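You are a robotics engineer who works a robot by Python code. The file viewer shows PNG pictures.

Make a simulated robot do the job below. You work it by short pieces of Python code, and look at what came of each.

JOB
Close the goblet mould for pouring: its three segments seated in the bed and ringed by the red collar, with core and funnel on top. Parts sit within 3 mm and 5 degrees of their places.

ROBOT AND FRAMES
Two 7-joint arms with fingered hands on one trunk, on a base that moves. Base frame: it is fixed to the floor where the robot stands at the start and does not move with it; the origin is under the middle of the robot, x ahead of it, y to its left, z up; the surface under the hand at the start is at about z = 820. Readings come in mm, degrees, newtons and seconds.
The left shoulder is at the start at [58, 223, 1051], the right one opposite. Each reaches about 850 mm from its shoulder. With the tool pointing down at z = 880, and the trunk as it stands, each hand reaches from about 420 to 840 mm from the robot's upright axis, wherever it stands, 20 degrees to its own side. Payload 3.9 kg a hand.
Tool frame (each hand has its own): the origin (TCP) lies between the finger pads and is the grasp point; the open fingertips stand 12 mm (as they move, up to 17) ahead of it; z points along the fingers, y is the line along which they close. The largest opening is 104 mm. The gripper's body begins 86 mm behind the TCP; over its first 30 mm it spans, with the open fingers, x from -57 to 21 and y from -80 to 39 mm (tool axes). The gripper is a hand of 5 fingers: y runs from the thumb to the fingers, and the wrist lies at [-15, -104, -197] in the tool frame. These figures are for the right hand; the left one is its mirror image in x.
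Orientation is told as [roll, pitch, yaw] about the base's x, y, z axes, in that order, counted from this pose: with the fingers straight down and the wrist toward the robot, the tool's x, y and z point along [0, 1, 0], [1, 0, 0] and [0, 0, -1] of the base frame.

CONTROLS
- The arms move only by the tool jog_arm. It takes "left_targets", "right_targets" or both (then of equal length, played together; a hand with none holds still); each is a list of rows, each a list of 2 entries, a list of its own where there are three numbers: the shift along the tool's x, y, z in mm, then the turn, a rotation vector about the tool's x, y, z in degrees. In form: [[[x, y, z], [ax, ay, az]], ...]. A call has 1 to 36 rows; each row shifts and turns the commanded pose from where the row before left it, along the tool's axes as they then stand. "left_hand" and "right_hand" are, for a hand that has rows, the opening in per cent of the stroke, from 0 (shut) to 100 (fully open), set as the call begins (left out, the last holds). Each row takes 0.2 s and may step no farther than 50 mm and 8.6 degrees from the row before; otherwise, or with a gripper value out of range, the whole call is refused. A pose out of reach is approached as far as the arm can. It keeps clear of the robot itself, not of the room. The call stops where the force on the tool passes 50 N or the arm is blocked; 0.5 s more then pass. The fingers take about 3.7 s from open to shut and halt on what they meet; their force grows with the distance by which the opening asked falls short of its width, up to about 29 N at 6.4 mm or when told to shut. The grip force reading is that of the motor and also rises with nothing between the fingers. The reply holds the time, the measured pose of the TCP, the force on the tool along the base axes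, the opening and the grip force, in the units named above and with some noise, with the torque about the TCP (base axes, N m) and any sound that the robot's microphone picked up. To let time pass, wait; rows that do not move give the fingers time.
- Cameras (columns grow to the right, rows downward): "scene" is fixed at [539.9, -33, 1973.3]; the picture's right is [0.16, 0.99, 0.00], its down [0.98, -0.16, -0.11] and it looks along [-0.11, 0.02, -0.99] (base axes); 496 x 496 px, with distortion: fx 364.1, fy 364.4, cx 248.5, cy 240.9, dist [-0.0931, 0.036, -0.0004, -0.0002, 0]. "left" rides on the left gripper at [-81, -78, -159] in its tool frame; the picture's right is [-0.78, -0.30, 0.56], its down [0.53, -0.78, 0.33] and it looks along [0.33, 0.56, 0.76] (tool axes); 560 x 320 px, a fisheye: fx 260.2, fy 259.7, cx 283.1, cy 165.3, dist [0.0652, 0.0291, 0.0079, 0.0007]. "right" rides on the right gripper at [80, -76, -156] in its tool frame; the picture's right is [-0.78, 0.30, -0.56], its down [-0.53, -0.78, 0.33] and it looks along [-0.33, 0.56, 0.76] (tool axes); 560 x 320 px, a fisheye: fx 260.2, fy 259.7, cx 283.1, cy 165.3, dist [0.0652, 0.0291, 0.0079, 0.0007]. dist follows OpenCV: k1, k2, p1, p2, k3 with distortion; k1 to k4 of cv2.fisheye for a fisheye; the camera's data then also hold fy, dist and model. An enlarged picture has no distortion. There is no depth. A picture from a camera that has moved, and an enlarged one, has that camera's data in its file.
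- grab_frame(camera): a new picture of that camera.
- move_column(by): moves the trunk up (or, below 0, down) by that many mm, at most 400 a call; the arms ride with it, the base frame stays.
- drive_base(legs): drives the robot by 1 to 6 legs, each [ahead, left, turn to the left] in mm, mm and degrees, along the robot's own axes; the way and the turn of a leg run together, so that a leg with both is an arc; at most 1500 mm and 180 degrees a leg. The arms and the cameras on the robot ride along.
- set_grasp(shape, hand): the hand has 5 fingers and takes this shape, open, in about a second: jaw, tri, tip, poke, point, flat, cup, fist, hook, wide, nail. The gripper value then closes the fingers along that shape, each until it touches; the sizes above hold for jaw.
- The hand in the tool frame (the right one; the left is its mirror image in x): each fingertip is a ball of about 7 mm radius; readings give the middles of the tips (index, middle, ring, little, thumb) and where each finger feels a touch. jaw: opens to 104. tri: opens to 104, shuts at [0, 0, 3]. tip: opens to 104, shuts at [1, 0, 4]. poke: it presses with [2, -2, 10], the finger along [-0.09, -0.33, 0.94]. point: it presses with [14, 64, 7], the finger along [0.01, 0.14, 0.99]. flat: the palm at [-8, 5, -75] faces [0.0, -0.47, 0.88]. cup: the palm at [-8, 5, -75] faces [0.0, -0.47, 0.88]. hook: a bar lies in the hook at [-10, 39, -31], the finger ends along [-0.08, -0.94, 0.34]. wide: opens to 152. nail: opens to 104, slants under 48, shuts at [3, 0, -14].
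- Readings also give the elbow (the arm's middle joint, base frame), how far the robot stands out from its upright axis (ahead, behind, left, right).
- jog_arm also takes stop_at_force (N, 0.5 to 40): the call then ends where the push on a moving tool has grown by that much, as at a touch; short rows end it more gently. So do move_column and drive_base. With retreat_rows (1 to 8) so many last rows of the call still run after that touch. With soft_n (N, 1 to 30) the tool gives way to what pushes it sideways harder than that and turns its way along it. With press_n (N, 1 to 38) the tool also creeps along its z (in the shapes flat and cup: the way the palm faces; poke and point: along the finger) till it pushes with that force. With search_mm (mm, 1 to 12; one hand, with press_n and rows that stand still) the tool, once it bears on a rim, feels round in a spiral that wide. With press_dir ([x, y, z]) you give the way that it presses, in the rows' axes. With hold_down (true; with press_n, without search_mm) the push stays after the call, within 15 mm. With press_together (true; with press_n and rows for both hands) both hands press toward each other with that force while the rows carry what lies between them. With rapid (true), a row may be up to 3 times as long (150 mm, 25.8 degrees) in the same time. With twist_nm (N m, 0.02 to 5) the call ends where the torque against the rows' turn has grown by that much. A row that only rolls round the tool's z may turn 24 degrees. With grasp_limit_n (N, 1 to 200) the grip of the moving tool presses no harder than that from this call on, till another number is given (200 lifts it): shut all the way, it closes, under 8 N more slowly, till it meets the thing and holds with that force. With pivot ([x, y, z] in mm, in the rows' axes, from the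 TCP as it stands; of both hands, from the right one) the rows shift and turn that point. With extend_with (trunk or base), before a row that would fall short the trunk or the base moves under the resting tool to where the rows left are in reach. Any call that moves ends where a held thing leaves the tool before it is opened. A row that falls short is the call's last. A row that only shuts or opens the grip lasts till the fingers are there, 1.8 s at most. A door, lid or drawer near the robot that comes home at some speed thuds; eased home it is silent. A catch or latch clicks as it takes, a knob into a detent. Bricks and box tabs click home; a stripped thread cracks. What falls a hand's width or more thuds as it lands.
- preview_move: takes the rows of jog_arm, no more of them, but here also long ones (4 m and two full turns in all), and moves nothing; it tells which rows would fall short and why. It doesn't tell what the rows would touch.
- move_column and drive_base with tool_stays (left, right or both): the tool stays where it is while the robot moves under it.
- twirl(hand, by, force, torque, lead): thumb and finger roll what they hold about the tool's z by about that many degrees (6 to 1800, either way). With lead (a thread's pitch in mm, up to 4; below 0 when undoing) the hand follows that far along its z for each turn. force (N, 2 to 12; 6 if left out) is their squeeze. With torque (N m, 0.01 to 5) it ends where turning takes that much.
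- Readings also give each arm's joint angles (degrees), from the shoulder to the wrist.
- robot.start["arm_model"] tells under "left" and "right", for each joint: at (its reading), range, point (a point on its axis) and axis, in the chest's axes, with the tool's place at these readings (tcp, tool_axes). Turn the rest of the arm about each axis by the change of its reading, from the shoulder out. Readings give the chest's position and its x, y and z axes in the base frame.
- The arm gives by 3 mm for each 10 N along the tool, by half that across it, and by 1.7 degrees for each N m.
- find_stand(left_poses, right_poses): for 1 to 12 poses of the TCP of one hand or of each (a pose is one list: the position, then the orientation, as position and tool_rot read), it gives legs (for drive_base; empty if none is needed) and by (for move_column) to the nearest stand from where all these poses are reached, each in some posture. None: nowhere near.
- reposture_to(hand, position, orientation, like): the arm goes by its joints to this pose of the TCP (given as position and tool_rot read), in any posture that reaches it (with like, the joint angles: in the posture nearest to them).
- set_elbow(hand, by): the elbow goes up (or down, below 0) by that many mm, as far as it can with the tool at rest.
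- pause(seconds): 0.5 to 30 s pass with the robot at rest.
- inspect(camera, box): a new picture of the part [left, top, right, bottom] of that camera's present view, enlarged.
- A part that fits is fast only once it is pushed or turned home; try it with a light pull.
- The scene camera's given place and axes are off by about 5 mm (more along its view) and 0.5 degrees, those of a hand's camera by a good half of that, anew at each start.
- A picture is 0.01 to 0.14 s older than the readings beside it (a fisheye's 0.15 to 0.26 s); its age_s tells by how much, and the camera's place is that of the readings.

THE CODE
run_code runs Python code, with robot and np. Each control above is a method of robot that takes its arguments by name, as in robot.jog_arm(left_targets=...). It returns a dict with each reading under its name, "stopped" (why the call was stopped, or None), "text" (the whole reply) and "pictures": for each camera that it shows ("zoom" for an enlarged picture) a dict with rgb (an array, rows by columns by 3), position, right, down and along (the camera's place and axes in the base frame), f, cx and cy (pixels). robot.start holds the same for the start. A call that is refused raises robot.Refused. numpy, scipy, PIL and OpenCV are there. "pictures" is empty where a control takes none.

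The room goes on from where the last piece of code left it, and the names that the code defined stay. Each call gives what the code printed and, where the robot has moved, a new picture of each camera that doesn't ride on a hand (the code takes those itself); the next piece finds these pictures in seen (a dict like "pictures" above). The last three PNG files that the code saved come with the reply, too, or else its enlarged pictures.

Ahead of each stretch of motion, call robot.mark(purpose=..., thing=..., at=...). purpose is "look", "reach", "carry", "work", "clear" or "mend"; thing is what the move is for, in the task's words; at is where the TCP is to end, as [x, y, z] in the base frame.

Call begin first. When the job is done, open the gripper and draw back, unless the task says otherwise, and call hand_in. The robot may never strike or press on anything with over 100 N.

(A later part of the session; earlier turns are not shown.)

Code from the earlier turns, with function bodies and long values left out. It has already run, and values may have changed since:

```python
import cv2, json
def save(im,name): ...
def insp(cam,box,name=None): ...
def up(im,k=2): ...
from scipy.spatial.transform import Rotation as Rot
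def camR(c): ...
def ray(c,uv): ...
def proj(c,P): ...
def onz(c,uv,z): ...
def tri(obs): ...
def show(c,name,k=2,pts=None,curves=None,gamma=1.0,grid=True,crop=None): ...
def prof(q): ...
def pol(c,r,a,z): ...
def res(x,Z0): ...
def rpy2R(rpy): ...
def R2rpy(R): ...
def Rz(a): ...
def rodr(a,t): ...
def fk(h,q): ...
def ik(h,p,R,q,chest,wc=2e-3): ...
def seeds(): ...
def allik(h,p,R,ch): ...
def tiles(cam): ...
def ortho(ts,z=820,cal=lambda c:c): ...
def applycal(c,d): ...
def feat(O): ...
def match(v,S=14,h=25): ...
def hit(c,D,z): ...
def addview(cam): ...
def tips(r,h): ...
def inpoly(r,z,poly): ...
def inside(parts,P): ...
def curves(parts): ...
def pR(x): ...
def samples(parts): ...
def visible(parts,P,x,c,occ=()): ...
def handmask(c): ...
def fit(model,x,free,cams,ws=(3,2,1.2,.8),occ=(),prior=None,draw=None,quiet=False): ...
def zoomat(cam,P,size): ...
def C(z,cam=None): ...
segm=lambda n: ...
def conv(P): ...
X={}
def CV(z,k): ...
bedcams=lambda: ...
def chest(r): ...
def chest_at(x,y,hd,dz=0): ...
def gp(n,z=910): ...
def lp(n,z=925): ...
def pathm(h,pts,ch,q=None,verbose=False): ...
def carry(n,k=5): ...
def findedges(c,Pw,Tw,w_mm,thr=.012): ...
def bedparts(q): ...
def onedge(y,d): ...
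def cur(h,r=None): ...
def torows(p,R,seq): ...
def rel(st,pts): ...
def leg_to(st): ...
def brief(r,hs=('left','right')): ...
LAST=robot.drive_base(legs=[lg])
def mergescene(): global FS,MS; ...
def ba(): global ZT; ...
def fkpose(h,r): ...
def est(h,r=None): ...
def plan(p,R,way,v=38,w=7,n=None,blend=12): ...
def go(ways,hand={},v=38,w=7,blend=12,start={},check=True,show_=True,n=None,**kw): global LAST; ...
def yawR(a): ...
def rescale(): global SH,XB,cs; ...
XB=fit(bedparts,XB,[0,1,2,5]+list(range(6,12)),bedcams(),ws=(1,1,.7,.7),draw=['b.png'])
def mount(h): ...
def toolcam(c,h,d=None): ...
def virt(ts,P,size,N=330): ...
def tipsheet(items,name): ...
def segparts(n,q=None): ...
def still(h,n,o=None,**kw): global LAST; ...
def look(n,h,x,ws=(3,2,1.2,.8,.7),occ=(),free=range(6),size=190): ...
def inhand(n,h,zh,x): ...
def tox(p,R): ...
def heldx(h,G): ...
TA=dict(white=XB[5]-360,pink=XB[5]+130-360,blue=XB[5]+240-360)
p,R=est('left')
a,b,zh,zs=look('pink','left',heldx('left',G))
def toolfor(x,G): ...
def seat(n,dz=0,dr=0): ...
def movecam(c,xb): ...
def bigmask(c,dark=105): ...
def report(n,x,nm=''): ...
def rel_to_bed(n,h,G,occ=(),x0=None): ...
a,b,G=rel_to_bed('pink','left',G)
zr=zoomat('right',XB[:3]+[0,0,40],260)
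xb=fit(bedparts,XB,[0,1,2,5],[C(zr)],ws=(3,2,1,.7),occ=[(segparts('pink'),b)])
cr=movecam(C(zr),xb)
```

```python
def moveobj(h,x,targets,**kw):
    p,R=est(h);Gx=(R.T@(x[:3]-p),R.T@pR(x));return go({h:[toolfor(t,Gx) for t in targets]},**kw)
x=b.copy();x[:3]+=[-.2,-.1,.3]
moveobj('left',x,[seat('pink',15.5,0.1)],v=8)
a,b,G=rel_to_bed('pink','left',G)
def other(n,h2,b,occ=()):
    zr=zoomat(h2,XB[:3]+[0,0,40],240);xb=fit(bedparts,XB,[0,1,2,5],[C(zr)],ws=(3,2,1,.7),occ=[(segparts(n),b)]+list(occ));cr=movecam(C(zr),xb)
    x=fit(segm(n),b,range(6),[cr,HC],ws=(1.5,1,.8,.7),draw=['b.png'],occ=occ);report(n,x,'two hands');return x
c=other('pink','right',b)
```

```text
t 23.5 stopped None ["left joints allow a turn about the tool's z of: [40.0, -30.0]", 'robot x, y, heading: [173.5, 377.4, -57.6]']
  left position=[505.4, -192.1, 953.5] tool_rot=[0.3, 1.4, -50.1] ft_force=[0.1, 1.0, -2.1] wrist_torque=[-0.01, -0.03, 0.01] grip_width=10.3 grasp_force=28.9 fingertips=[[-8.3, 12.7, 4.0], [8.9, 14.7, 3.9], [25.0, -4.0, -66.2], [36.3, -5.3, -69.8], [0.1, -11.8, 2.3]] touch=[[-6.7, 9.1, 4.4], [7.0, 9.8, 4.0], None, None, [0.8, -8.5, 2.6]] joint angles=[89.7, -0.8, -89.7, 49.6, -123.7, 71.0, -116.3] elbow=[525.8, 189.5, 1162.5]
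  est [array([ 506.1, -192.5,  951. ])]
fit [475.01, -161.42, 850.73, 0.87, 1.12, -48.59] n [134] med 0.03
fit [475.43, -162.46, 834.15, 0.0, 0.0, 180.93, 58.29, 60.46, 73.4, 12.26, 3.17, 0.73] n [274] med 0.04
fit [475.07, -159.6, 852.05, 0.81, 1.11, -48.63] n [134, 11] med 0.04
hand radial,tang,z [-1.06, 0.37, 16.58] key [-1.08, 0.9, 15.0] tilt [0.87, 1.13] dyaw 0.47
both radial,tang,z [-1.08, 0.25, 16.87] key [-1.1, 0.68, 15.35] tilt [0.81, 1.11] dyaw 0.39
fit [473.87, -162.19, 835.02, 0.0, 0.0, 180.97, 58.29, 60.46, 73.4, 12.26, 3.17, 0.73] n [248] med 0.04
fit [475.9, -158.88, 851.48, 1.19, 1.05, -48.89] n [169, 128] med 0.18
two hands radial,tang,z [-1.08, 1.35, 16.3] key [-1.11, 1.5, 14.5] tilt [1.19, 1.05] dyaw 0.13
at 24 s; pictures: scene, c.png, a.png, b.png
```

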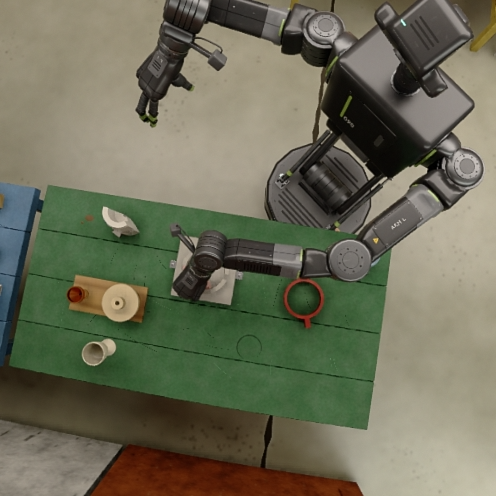

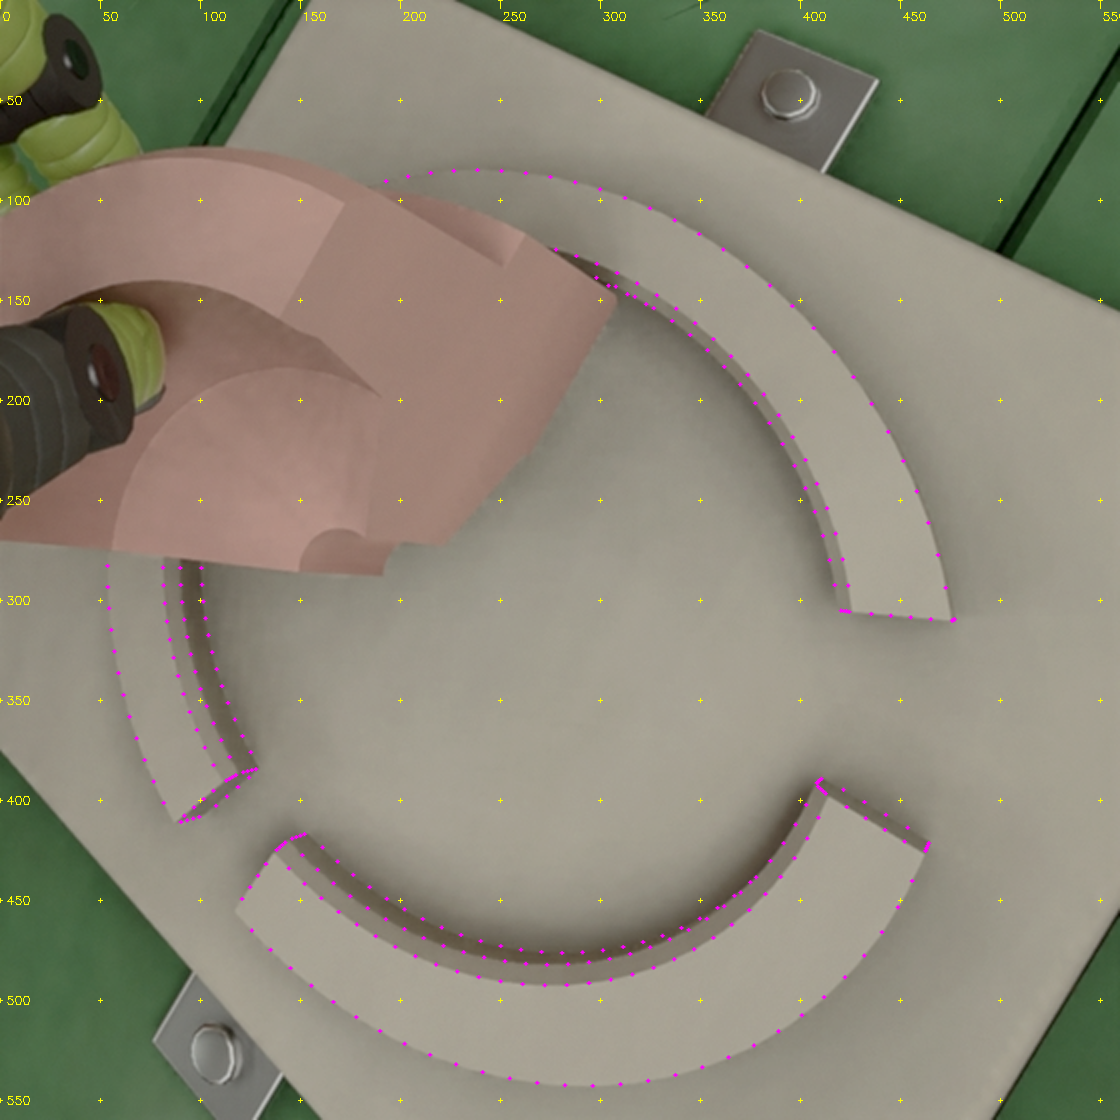

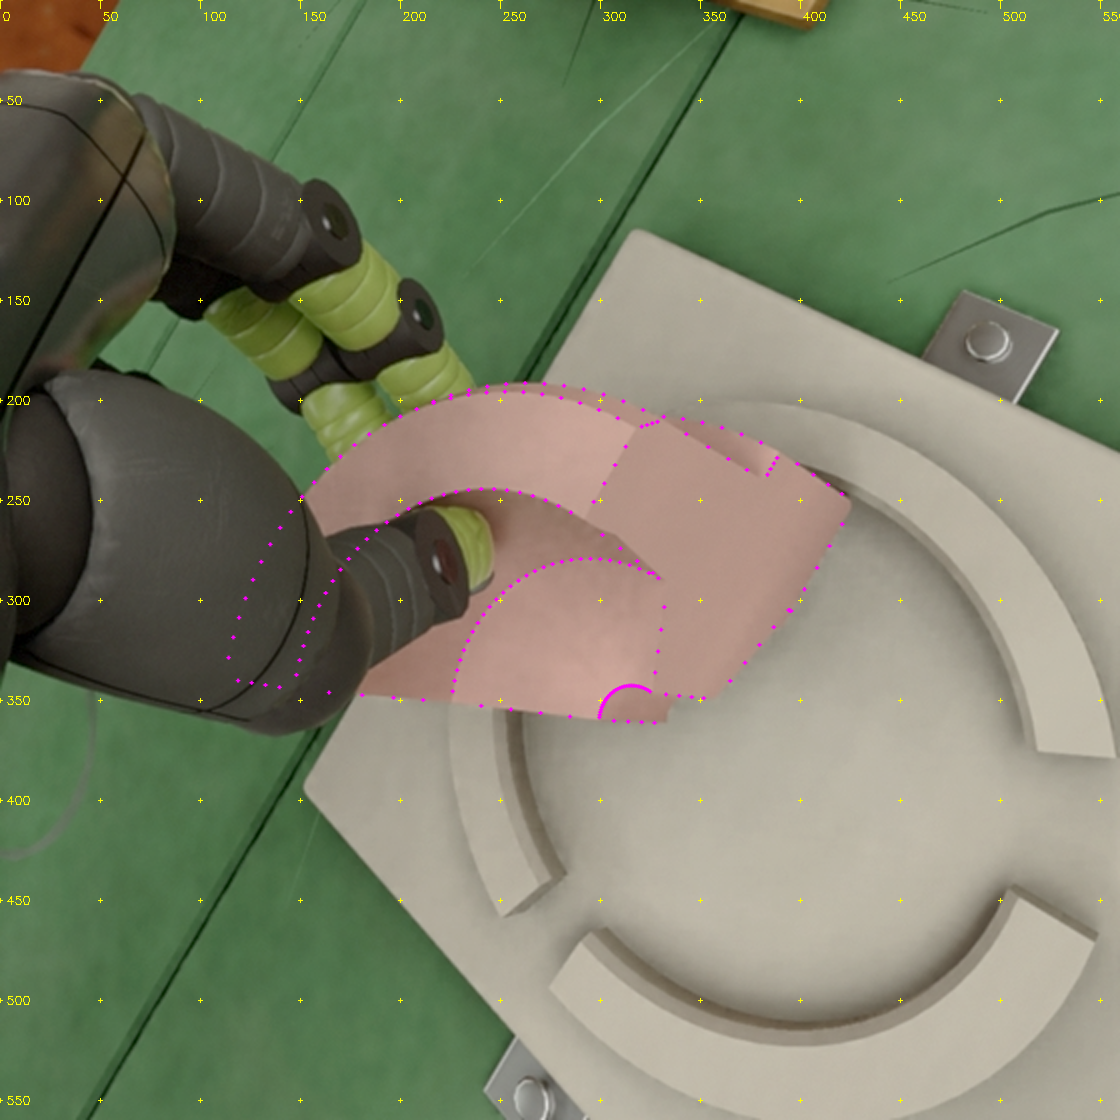

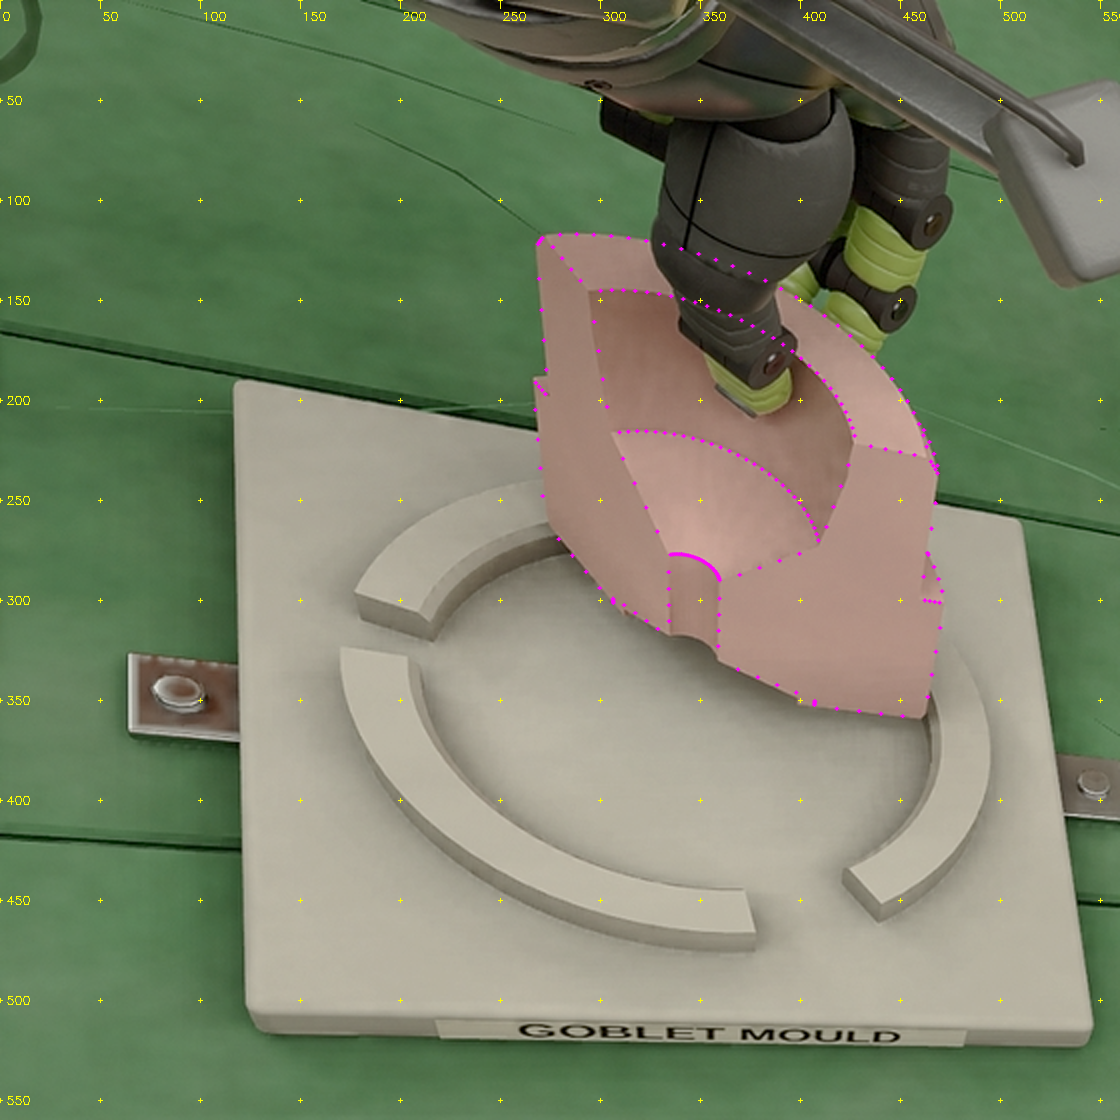

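```python
print(G[0])
a,b,G=rel_to_bed('pink','left',G);c=other('pink','right',b);print(G[0])
r=robot.grab_frame(camera='left');print(r['text'],r['pictures']['left']['age_s'])
```

```text
[ -3.  -40.9 102.7]
fit [475.02, -161.41, 850.73, 0.87, 1.13, -48.58] n [135] med 0.03
fit [475.43, -162.47, 834.16, 0.0, 0.0, 180.93, 58.29, 60.46, 73.4, 12.26, 3.17, 0.73] n [274] med 0.04
fit [475.09, -159.57, 852.0, 0.82, 1.12, -48.63] n [134, 11] med 0.04
hand radial,tang,z [-1.07, 0.39, 16.57] key [-1.09, 0.94, 14.98] tilt [0.87, 1.13] dyaw 0.49
both radial,tang,z [-1.09, 0.28, 16.82] key [-1.11, 0.73, 15.28] tilt [0.82, 1.12] dyaw 0.40
fit [473.87, -162.19, 835.04, 0.0, 0.0, 180.97, 58.29, 60.46, 73.4, 12.26, 3.17, 0.73] n [253] med 0.04
fit [475.96, -158.91, 851.43, 1.13, 1.07, -48.98] n [169, 125] med 0.17
two hands radial,tang,z [-1.02, 1.37, 16.25] key [-1.04, 1.41, 14.48] tilt [1.13, 1.07] dyaw 0.04
[ -3.  -40.9 102.7]
taken 0.238
at 24 s; pictures: c.png, a.png, b.png
```

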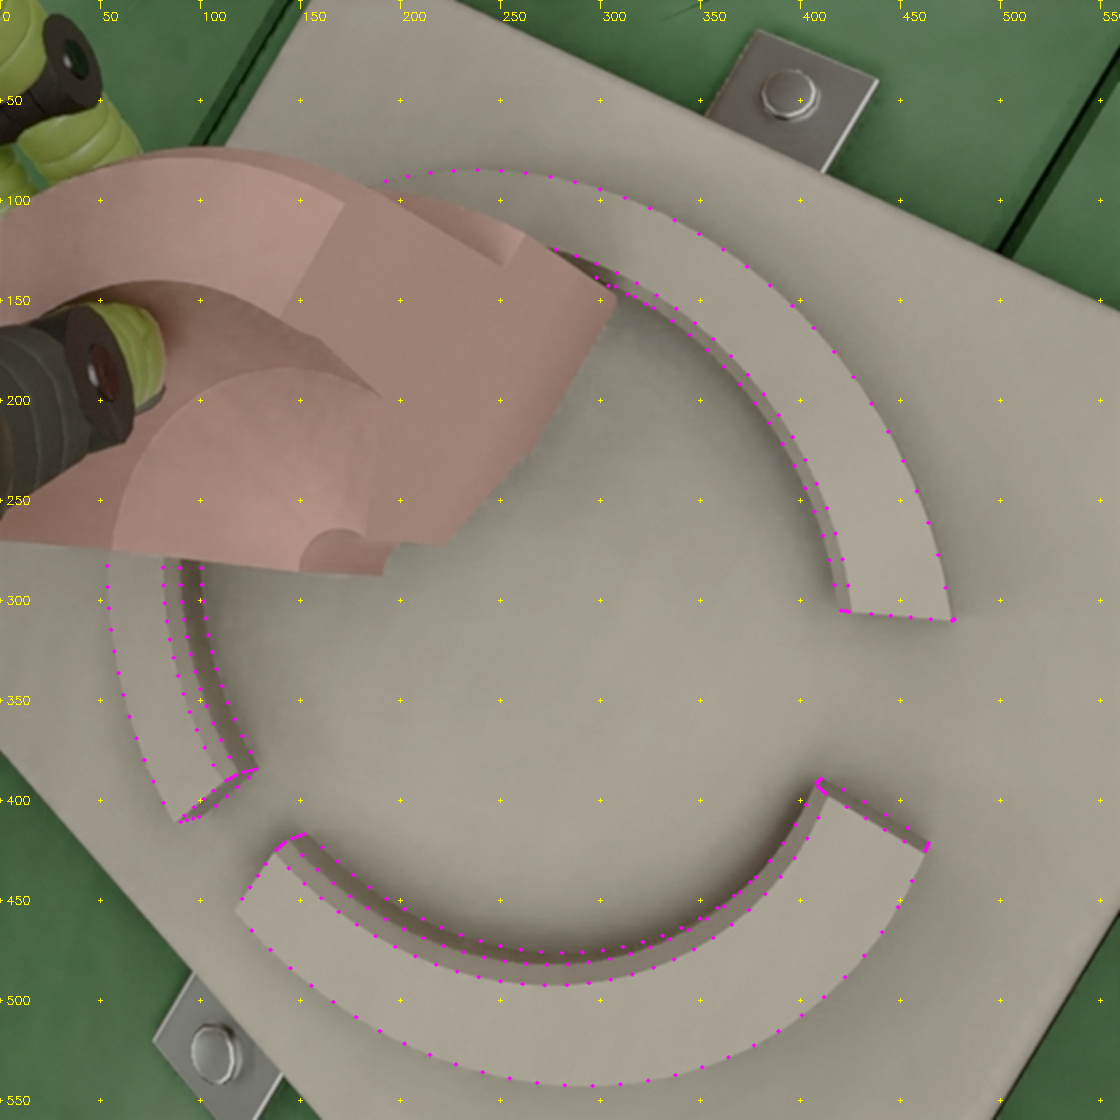

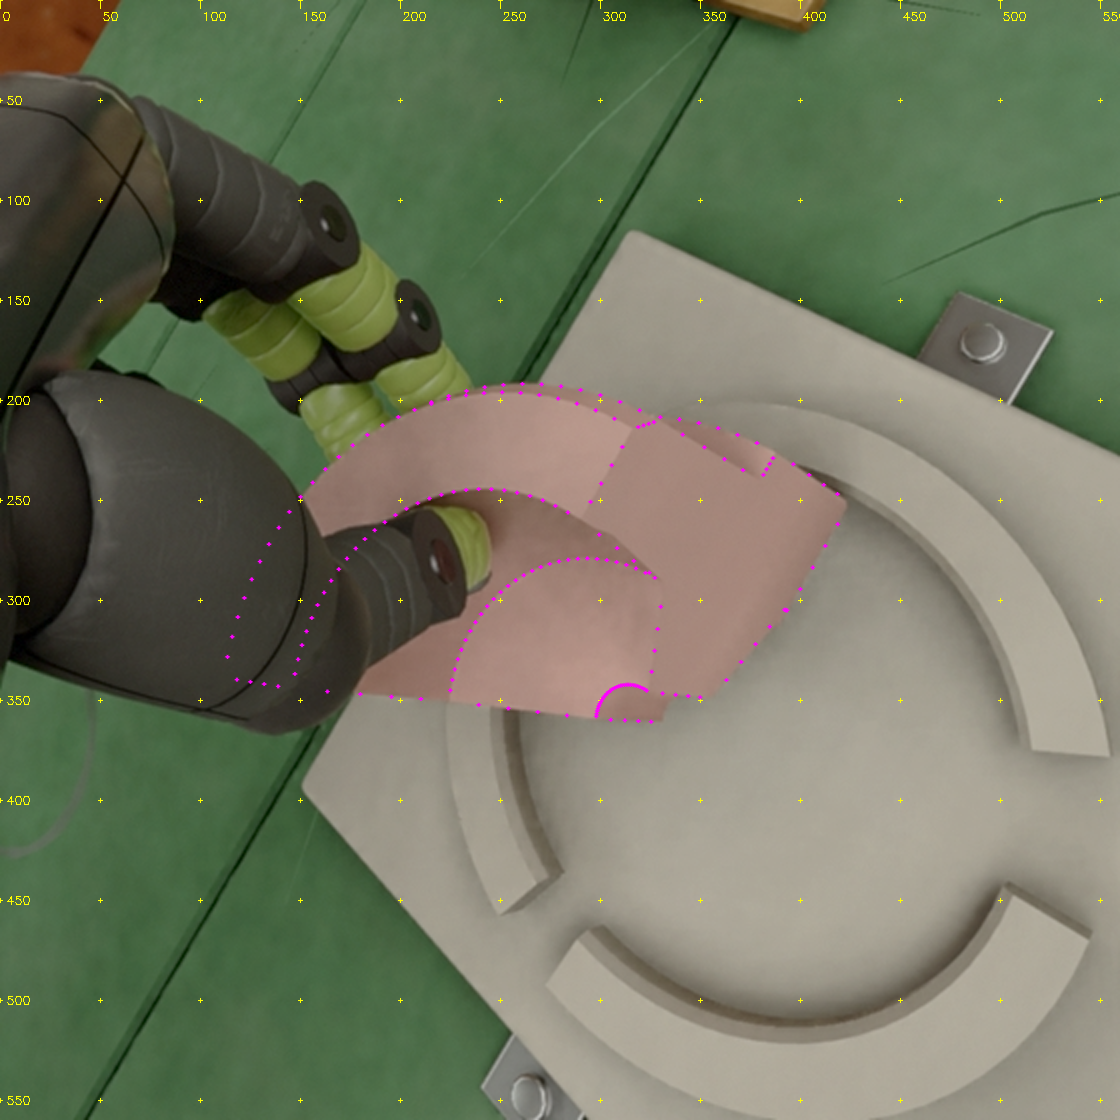

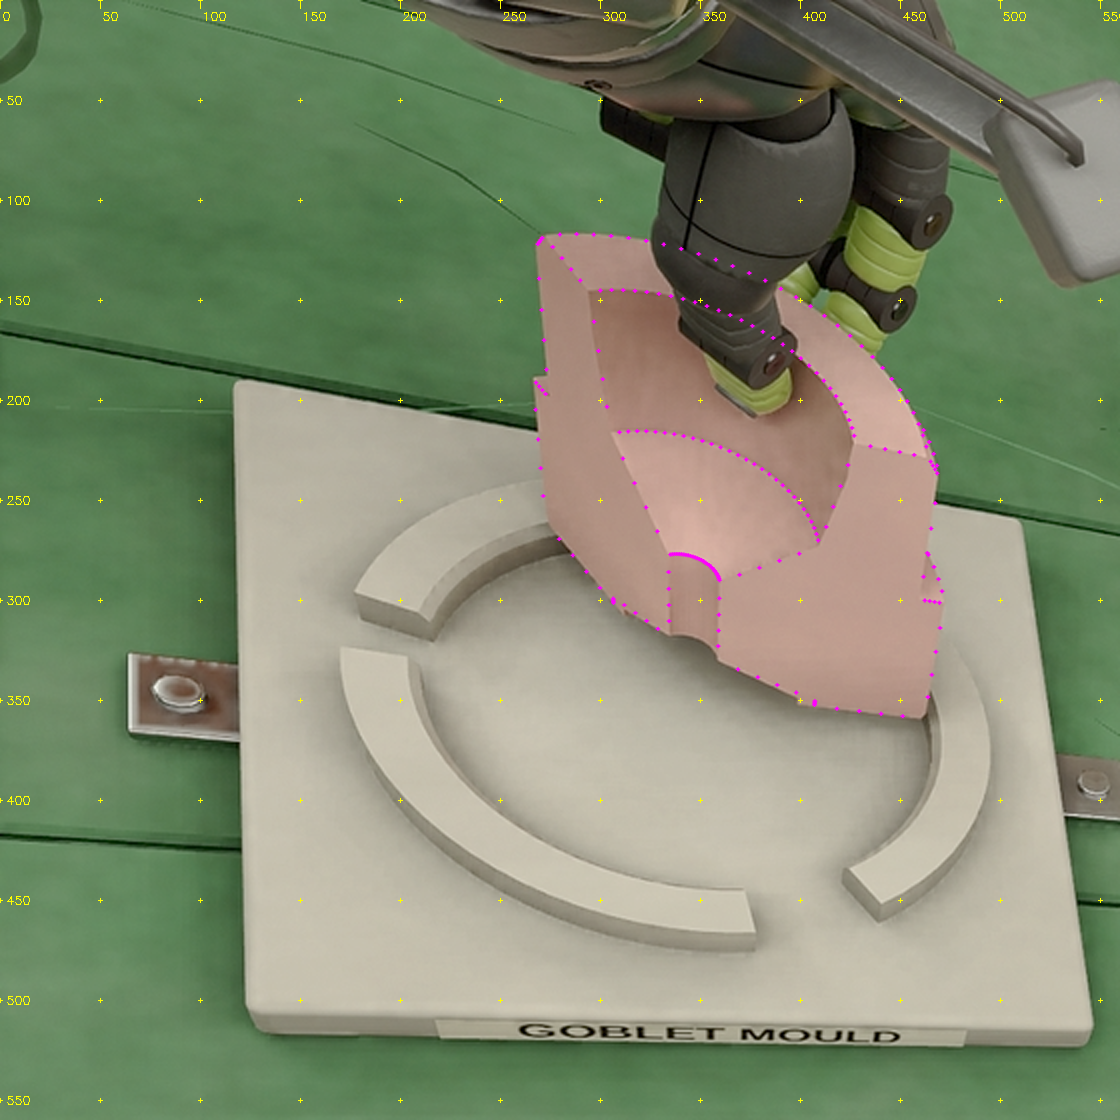

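```python
x=seat('pink',16,0)*.4+(b+c)*.3
r=moveobj('left',x,[seat('pink',13,0),seat('pink',-2,0)],v=3,blend=0,stop_at_force=5)
a,b,G=rel_to_bed('pink','left',G);c=other('pink','right',b);print(G[0])
```

```text
t 26.1 stopped stopped in row 8 (left hand): the force on the tool changed by as much as was asked; the commanded pose now lies on the row's line, as far along as the tool got ["left joints allow a turn about the tool's z of: [40.0, -30.0]", 'robot x, y, heading: [173.5, 377.4, -57.6]', "stopped in row 8 (left hand): the force on the tool changed by as much as was asked; the commanded pose now lies on the row's line, as far along as the tool got"]
  left position=[502.4, -192.0, 937.0] tool_rot=[0.3, 0.8, -50.0] ft_force=[-0.6, -1.5, -0.8] wrist_torque=[-0.04, -0.01, -0.01] grip_width=11.8 grasp_force=28.8 fingertips=[[-6.1, 13.6, 3.2], [7.9, 13.6, 2.7], [25.0, -4.0, -66.2], [36.3, -5.3, -69.8], [0.7, -11.8, 2.3]] touch=[[-5.7, 9.1, 4.2], [6.7, 8.6, 3.4], None, None, [1.6, -8.5, 1.8]] joint angles=[88.4, -0.6, -90.8, 50.6, -125.2, 69.7, -114.4] elbow=[527.9, 189.6, 1155.8]
  est [array([ 503.7, -192.2,  935.8])]
fit [476.67, -160.86, 835.21, -0.14, 0.2, -50.33] n [129] med 0.04
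fit [476.26, -162.55, 834.27, 0.0, 0.0, 180.93, 58.29, 60.46, 73.4, 12.26, 3.17, 0.73] n [282] med 0.04
fit [476.07, -158.79, 835.72, -0.06, 0.32, -50.2] n [127, 9] med 0.05
hand radial,tang,z [-1.01, 1.42, 0.94] key [-1.03, -0.01, 0.91] tilt [-0.14, 0.2] dyaw -1.26
both radial,tang,z [-1.03, 1.53, 0.54] key [-1.05, 0.2, 0.36] tilt [-0.06, 0.32] dyaw -1.18
fit [473.88, -162.07, 835.16, 0.0, 0.0, 180.96, 58.29, 60.46, 73.4, 12.26, 3.17, 0.73] n [255] med 0.05
fit [476.0, -158.8, 836.09, -0.09, 0.21, -50.2] n [163, 132] med 0.04
two hands radial,tang,z [-1.07, 1.48, 0.91] key [-1.09, 0.14, 0.84] tilt [-0.09, 0.21] dyaw -1.18
[ -0.6 -40.1 102.6]
at 26 s; pictures: scene, c.png, a.png, b.png
```

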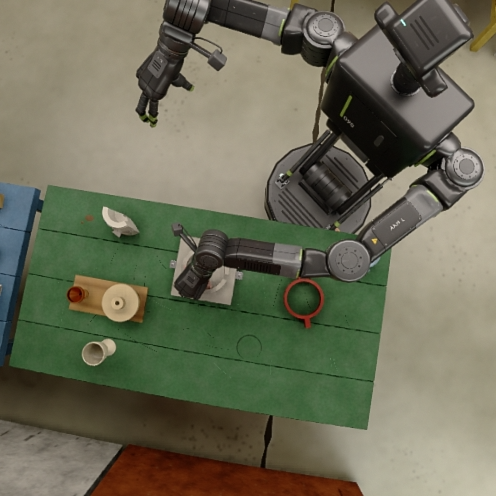

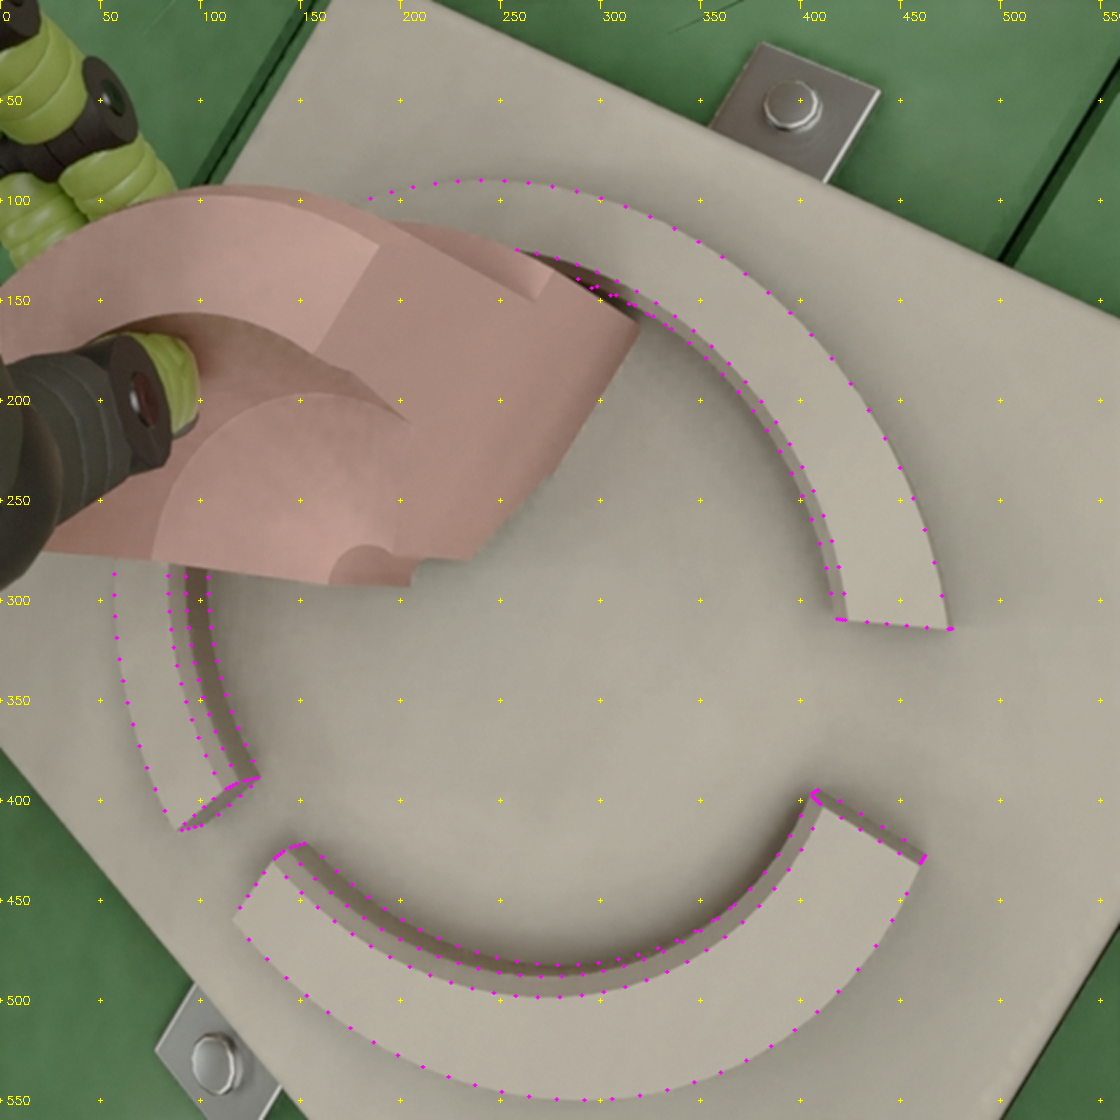

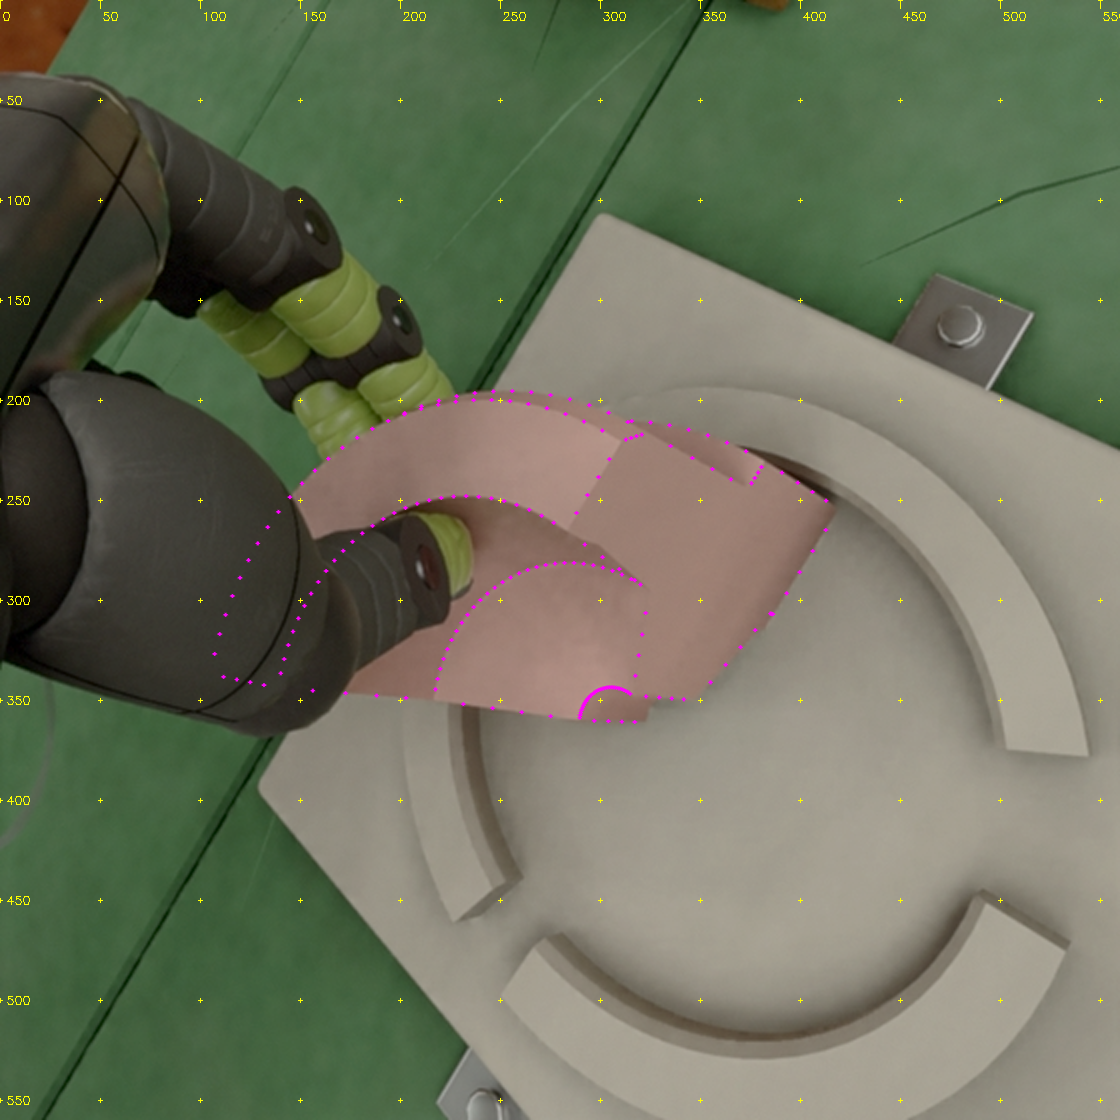

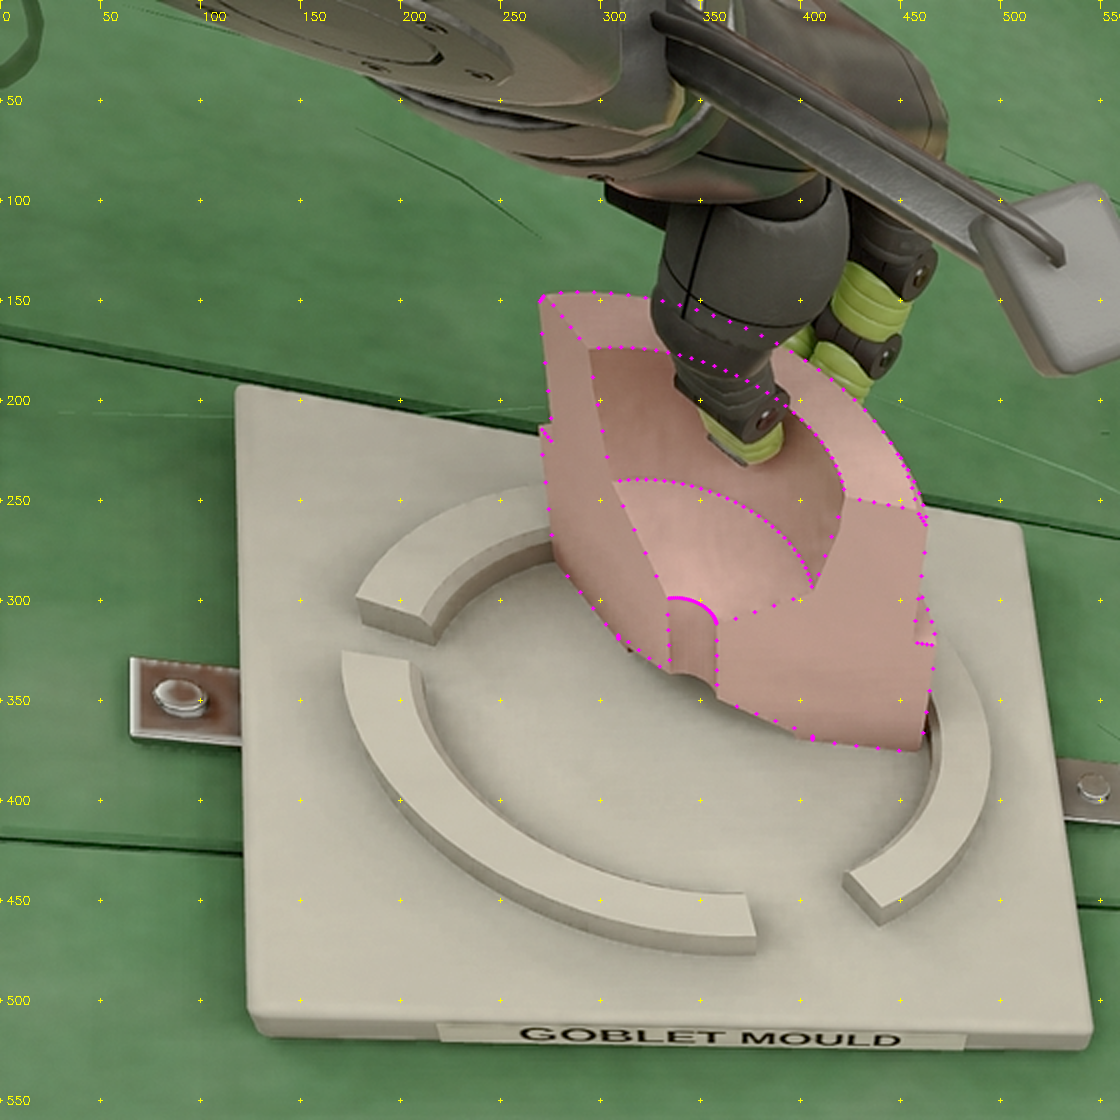

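```python
r=moveobj('left',c,[seat('pink',0.9,1.2)],n=3)
a,b,G=rel_to_bed('pink','left',G);c=other('pink','right',b);print(G[0])
```

```text
t 27.0 stopped None ["left joints allow a turn about the tool's z of: [40.0, -30.0]", 'robot x, y, heading: [173.5, 377.4, -57.6]']
  left position=[503.0, -194.1, 936.9] tool_rot=[0.4, 0.9, -49.2] ft_force=[-1.1, 0.7, -1.4] wrist_torque=[0.03, 0.04, 0.01] grip_width=11.8 grasp_force=28.9 fingertips=[[-6.1, 13.6, 3.2], [8.4, 12.8, 2.9], [25.0, -4.0, -66.2], [36.3, -5.3, -69.8], [0.7, -11.8, 2.3]] touch=[[-5.9, 9.3, 4.5], [8.0, 9.1, 3.3], None, None, [1.4, -8.7, 3.2]] joint angles=[88.5, -1.6, -90.7, 48.6, -124.9, 69.8, -114.7] elbow=[522.7, 187.2, 1154.8]
  est [array([ 504.8, -194.8,  936.7])]
fit [475.1, -161.68, 836.74, 0.04, 0.87, -49.1] n [136] med 0.03
fit [474.53, -162.22, 835.23, 0.0, 0.0, 181.24, 58.29, 60.46, 73.4, 12.26, 3.17, 0.73] n [279] med 0.04
fit [476.21, -160.02, 836.52, 0.07, 0.91, -49.33] n [136, 7] med 0.04
hand radial,tang,z [-0.03, 0.78, 1.52] key [-0.04, 0.4, 0.83] tilt [0.05, 0.87] dyaw -0.33
both radial,tang,z [-0.02, 0.83, 1.34] key [-0.02, 0.47, 0.61] tilt [0.07, 0.91] dyaw -0.31
fit [469.68, -159.79, 842.9, 0.0, 0.0, 181.35, 58.29, 60.46, 73.4, 12.26, 3.17, 0.73] n [179] med 0.20
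fit [476.18, -160.07, 836.22, 0.05, 0.98, -49.37] n [99, 129] med 0.08
two hands radial,tang,z [-0.0, 0.78, 1.04] key [-0.01, 0.38, 0.27] tilt [0.05, 0.98] dyaw -0.35
[ -1.8 -40.8 102.4]
at 27 s; pictures: scene, c.png, a.png, b.png
```

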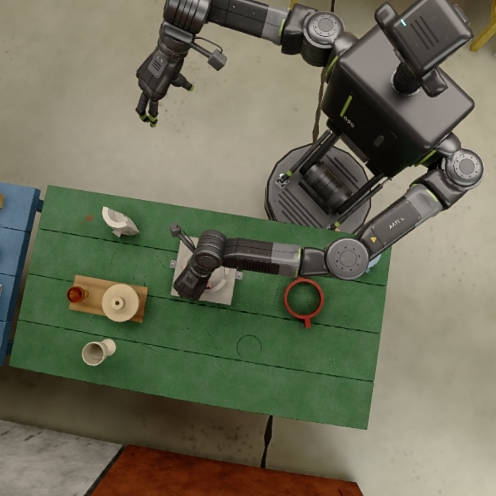

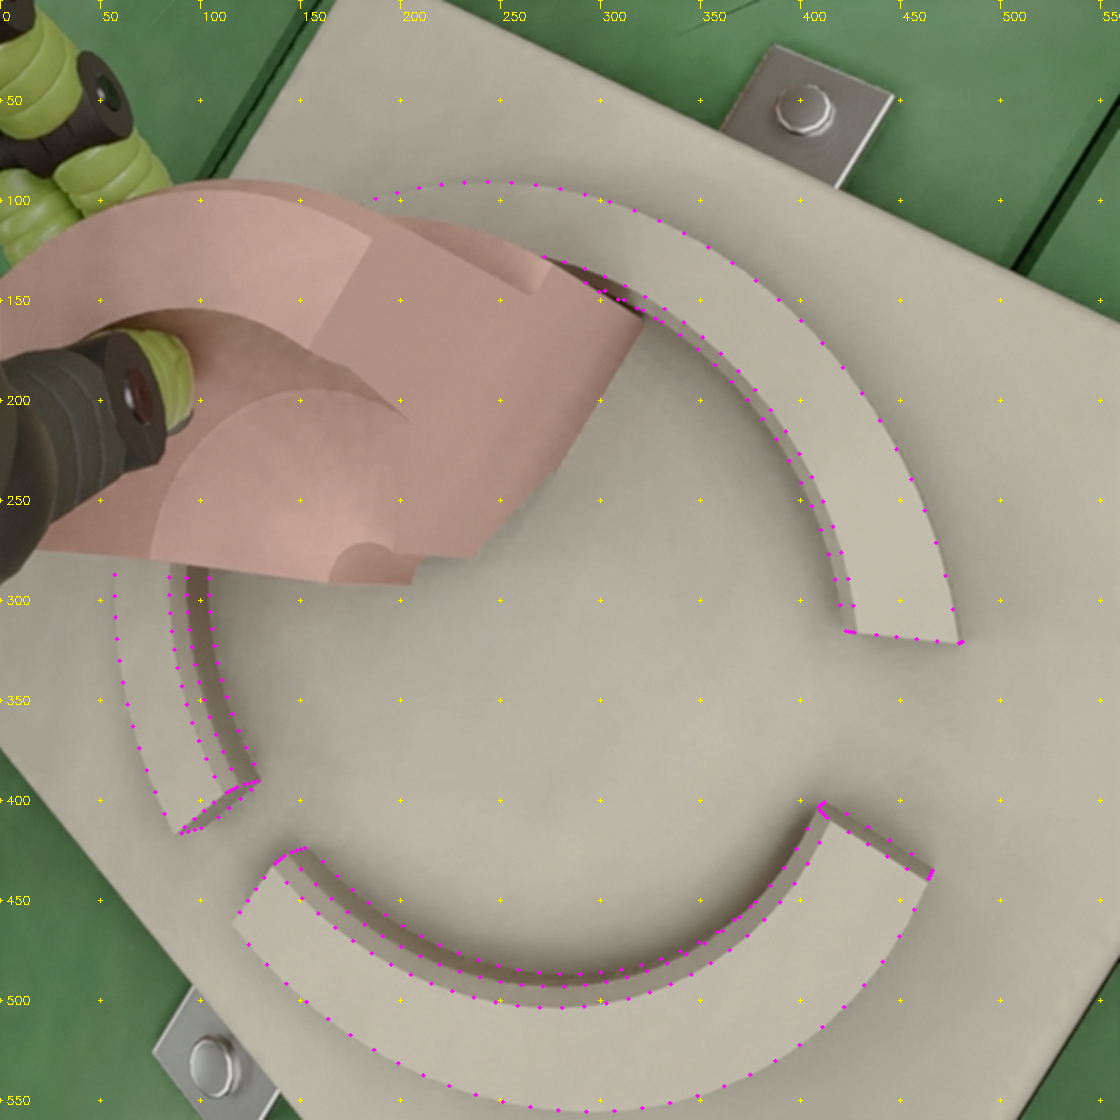

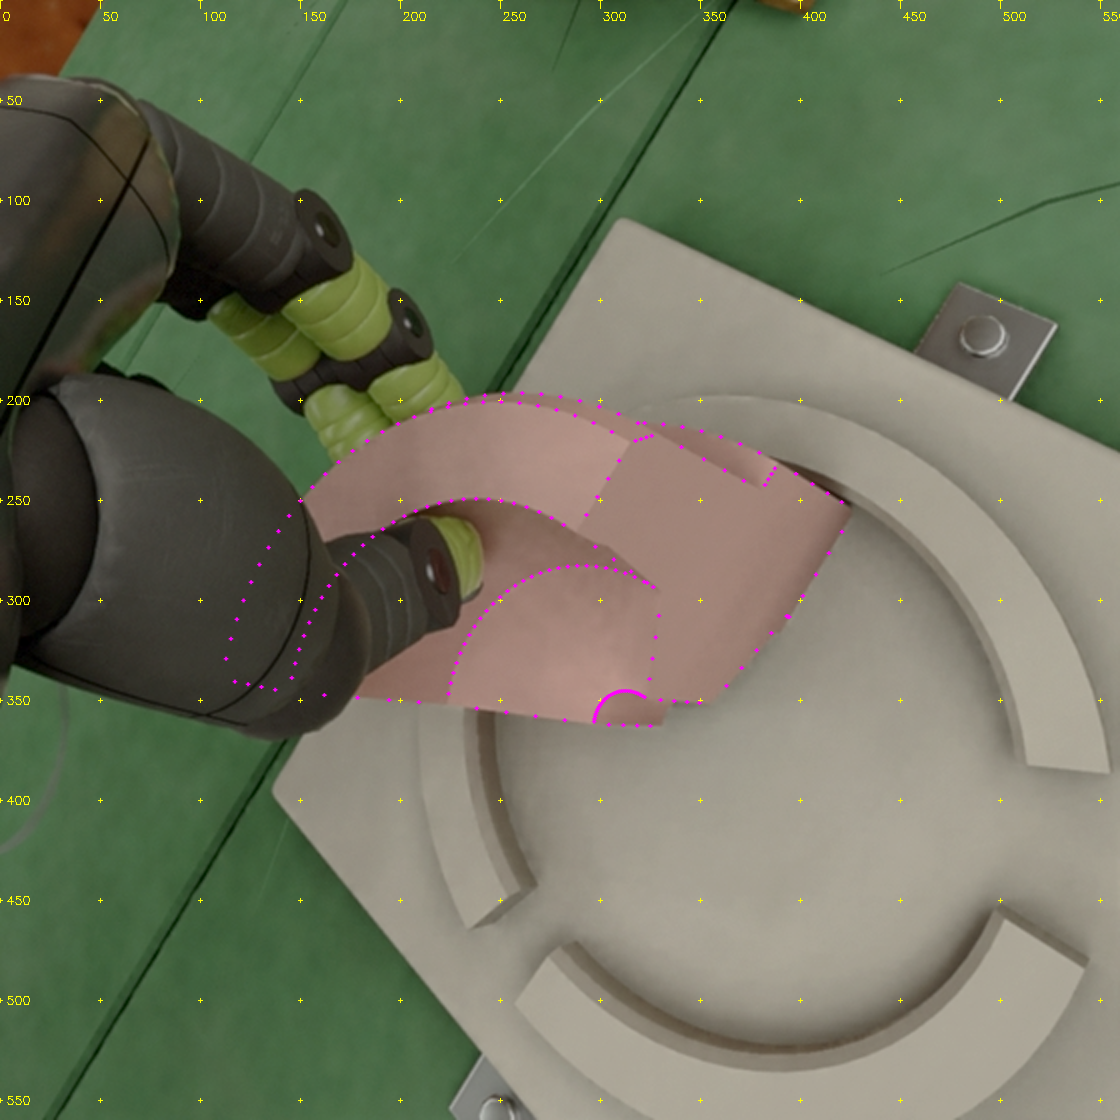

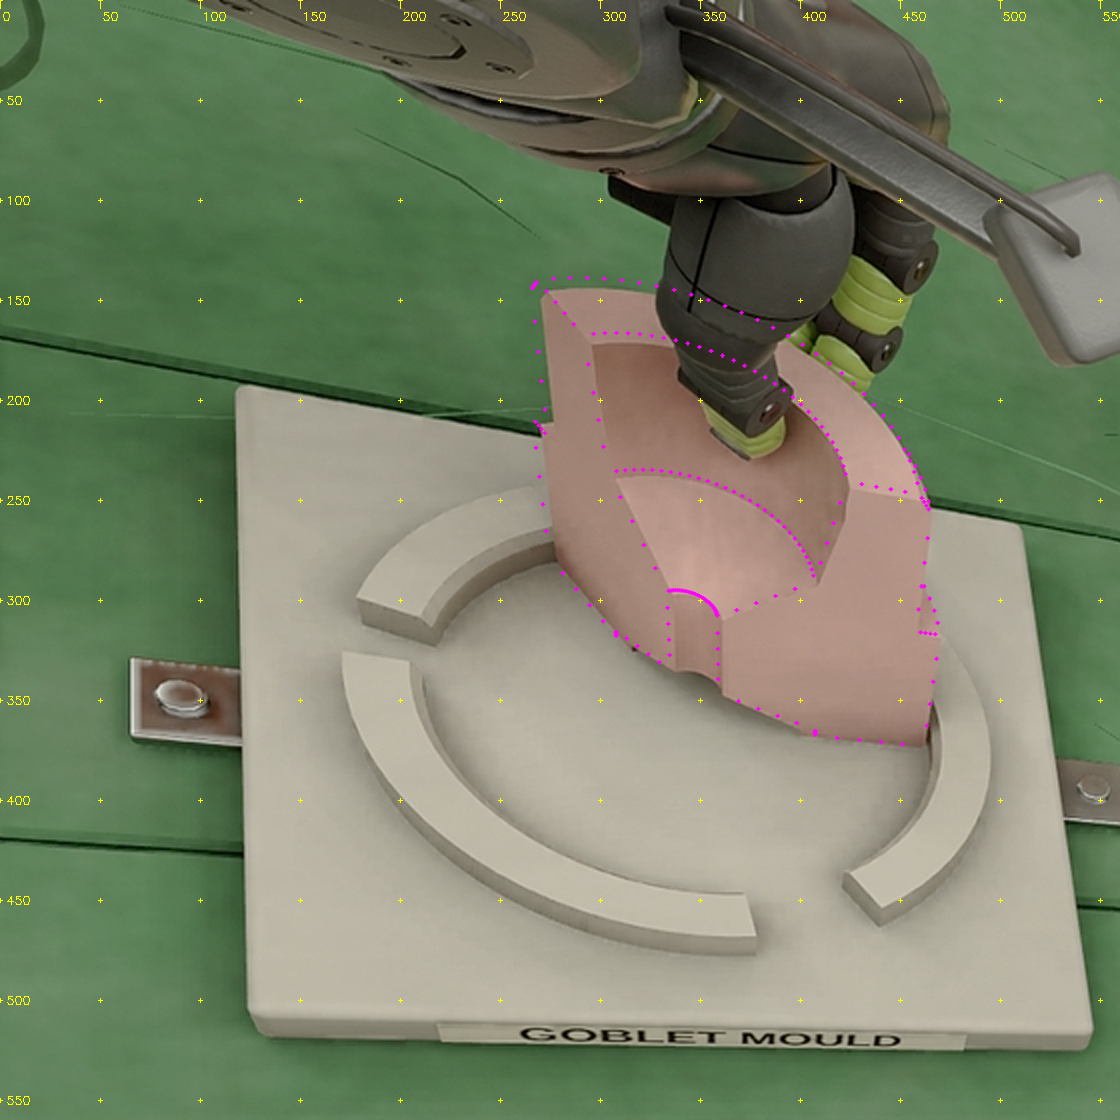

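```python
MAIN=(42,38,-23)
def as_now(st,p,yw):
    x,y,hd=LAST['robot x, y, heading'];return Rz(hd-st[2])@(np.array(p)-[st[0],st[1],0])+[x,y,0],yawR(yw+hd-st[2])
pk=as_now(MAIN,pol(X['blue'],41.5,X['blue'][5],995),X['blue'][5]);print(pk[0])
robot.mark(purpose='clear',thing='pink mould segment',at=pk[0].round().tolist())
still('left',1,40)
p,R=est('left');go({'left':[(p+[0,0,62],R),pk]})
X['pink']=fit(segm('pink'),seat('pink'),[0,1,5],[C(zoomat('scene',XB[:3]+[0,0,50],220))],ws=(2,1.5,1,.7),draw=['a.png']);report('pink',X['pink'])
```

```text
[746.2 330.8 995. ]
t 28.6 stopped None ["left joints allow a turn about the tool's z of: [40.0, -30.0]", 'robot x, y, heading: [173.5, 377.4, -57.6]']
  left position=[503.0, -193.8, 936.6] tool_rot=[0.4, 0.8, -49.3] ft_force=[0.2, -0.2, 0.3] mean force=[-0.42, 0.09, -0.45] wrist_torque=[0.0, 0.0, -0.01] grip_width=42.4 grasp_force=0.0 fingertips=[[-8.5, 28.4, 3.6], [8.2, 27.7, 3.5], [25.3, -6.5, -55.7], [36.4, -7.5, -62.4], [-0.1, -29.4, 3.7]] joint angles=[88.4, -1.5, -90.8, 48.8, -125.0, 69.8, -114.6] elbow=[522.5, 187.4, 1153.1]
t 33.7 stopped None ["left joints allow a turn about the tool's z of: [50.0, -40.0]", 'robot x, y, heading: [173.5, 377.4, -57.6]']
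  left position=[742.3, 331.2, 994.4] tool_rot=[0.0, -0.1, -8.7] ft_force=[-0.2, 1.0, -0.1] wrist_torque=[0.01, 0.0, 0.04] grip_width=42.4 grasp_force=0.0 fingertips=[[-8.5, 28.4, 3.6], [8.2, 27.7, 3.5], [25.3, -6.5, -55.7], [36.4, -7.5, -62.4], [-0.1, -29.4, 3.7]] joint angles=[92.9, 95.4, -86.9, 131.9, -124.5, 89.6, -95.3] elbow=[642.6, 665.6, 1174.6]
  est [array([744.3, 332.4, 992.7])]
fit [476.61, -160.83, 835.18, 0.0, 0.0, -48.91] n [227] med 0.03
 radial,tang,z [0.86, 0.6, 0.0] key [0.86, 0.72, 0.0] tilt [0.0, 0.0] dyaw 0.11
at 34 s; pictures: scene, a.png
```

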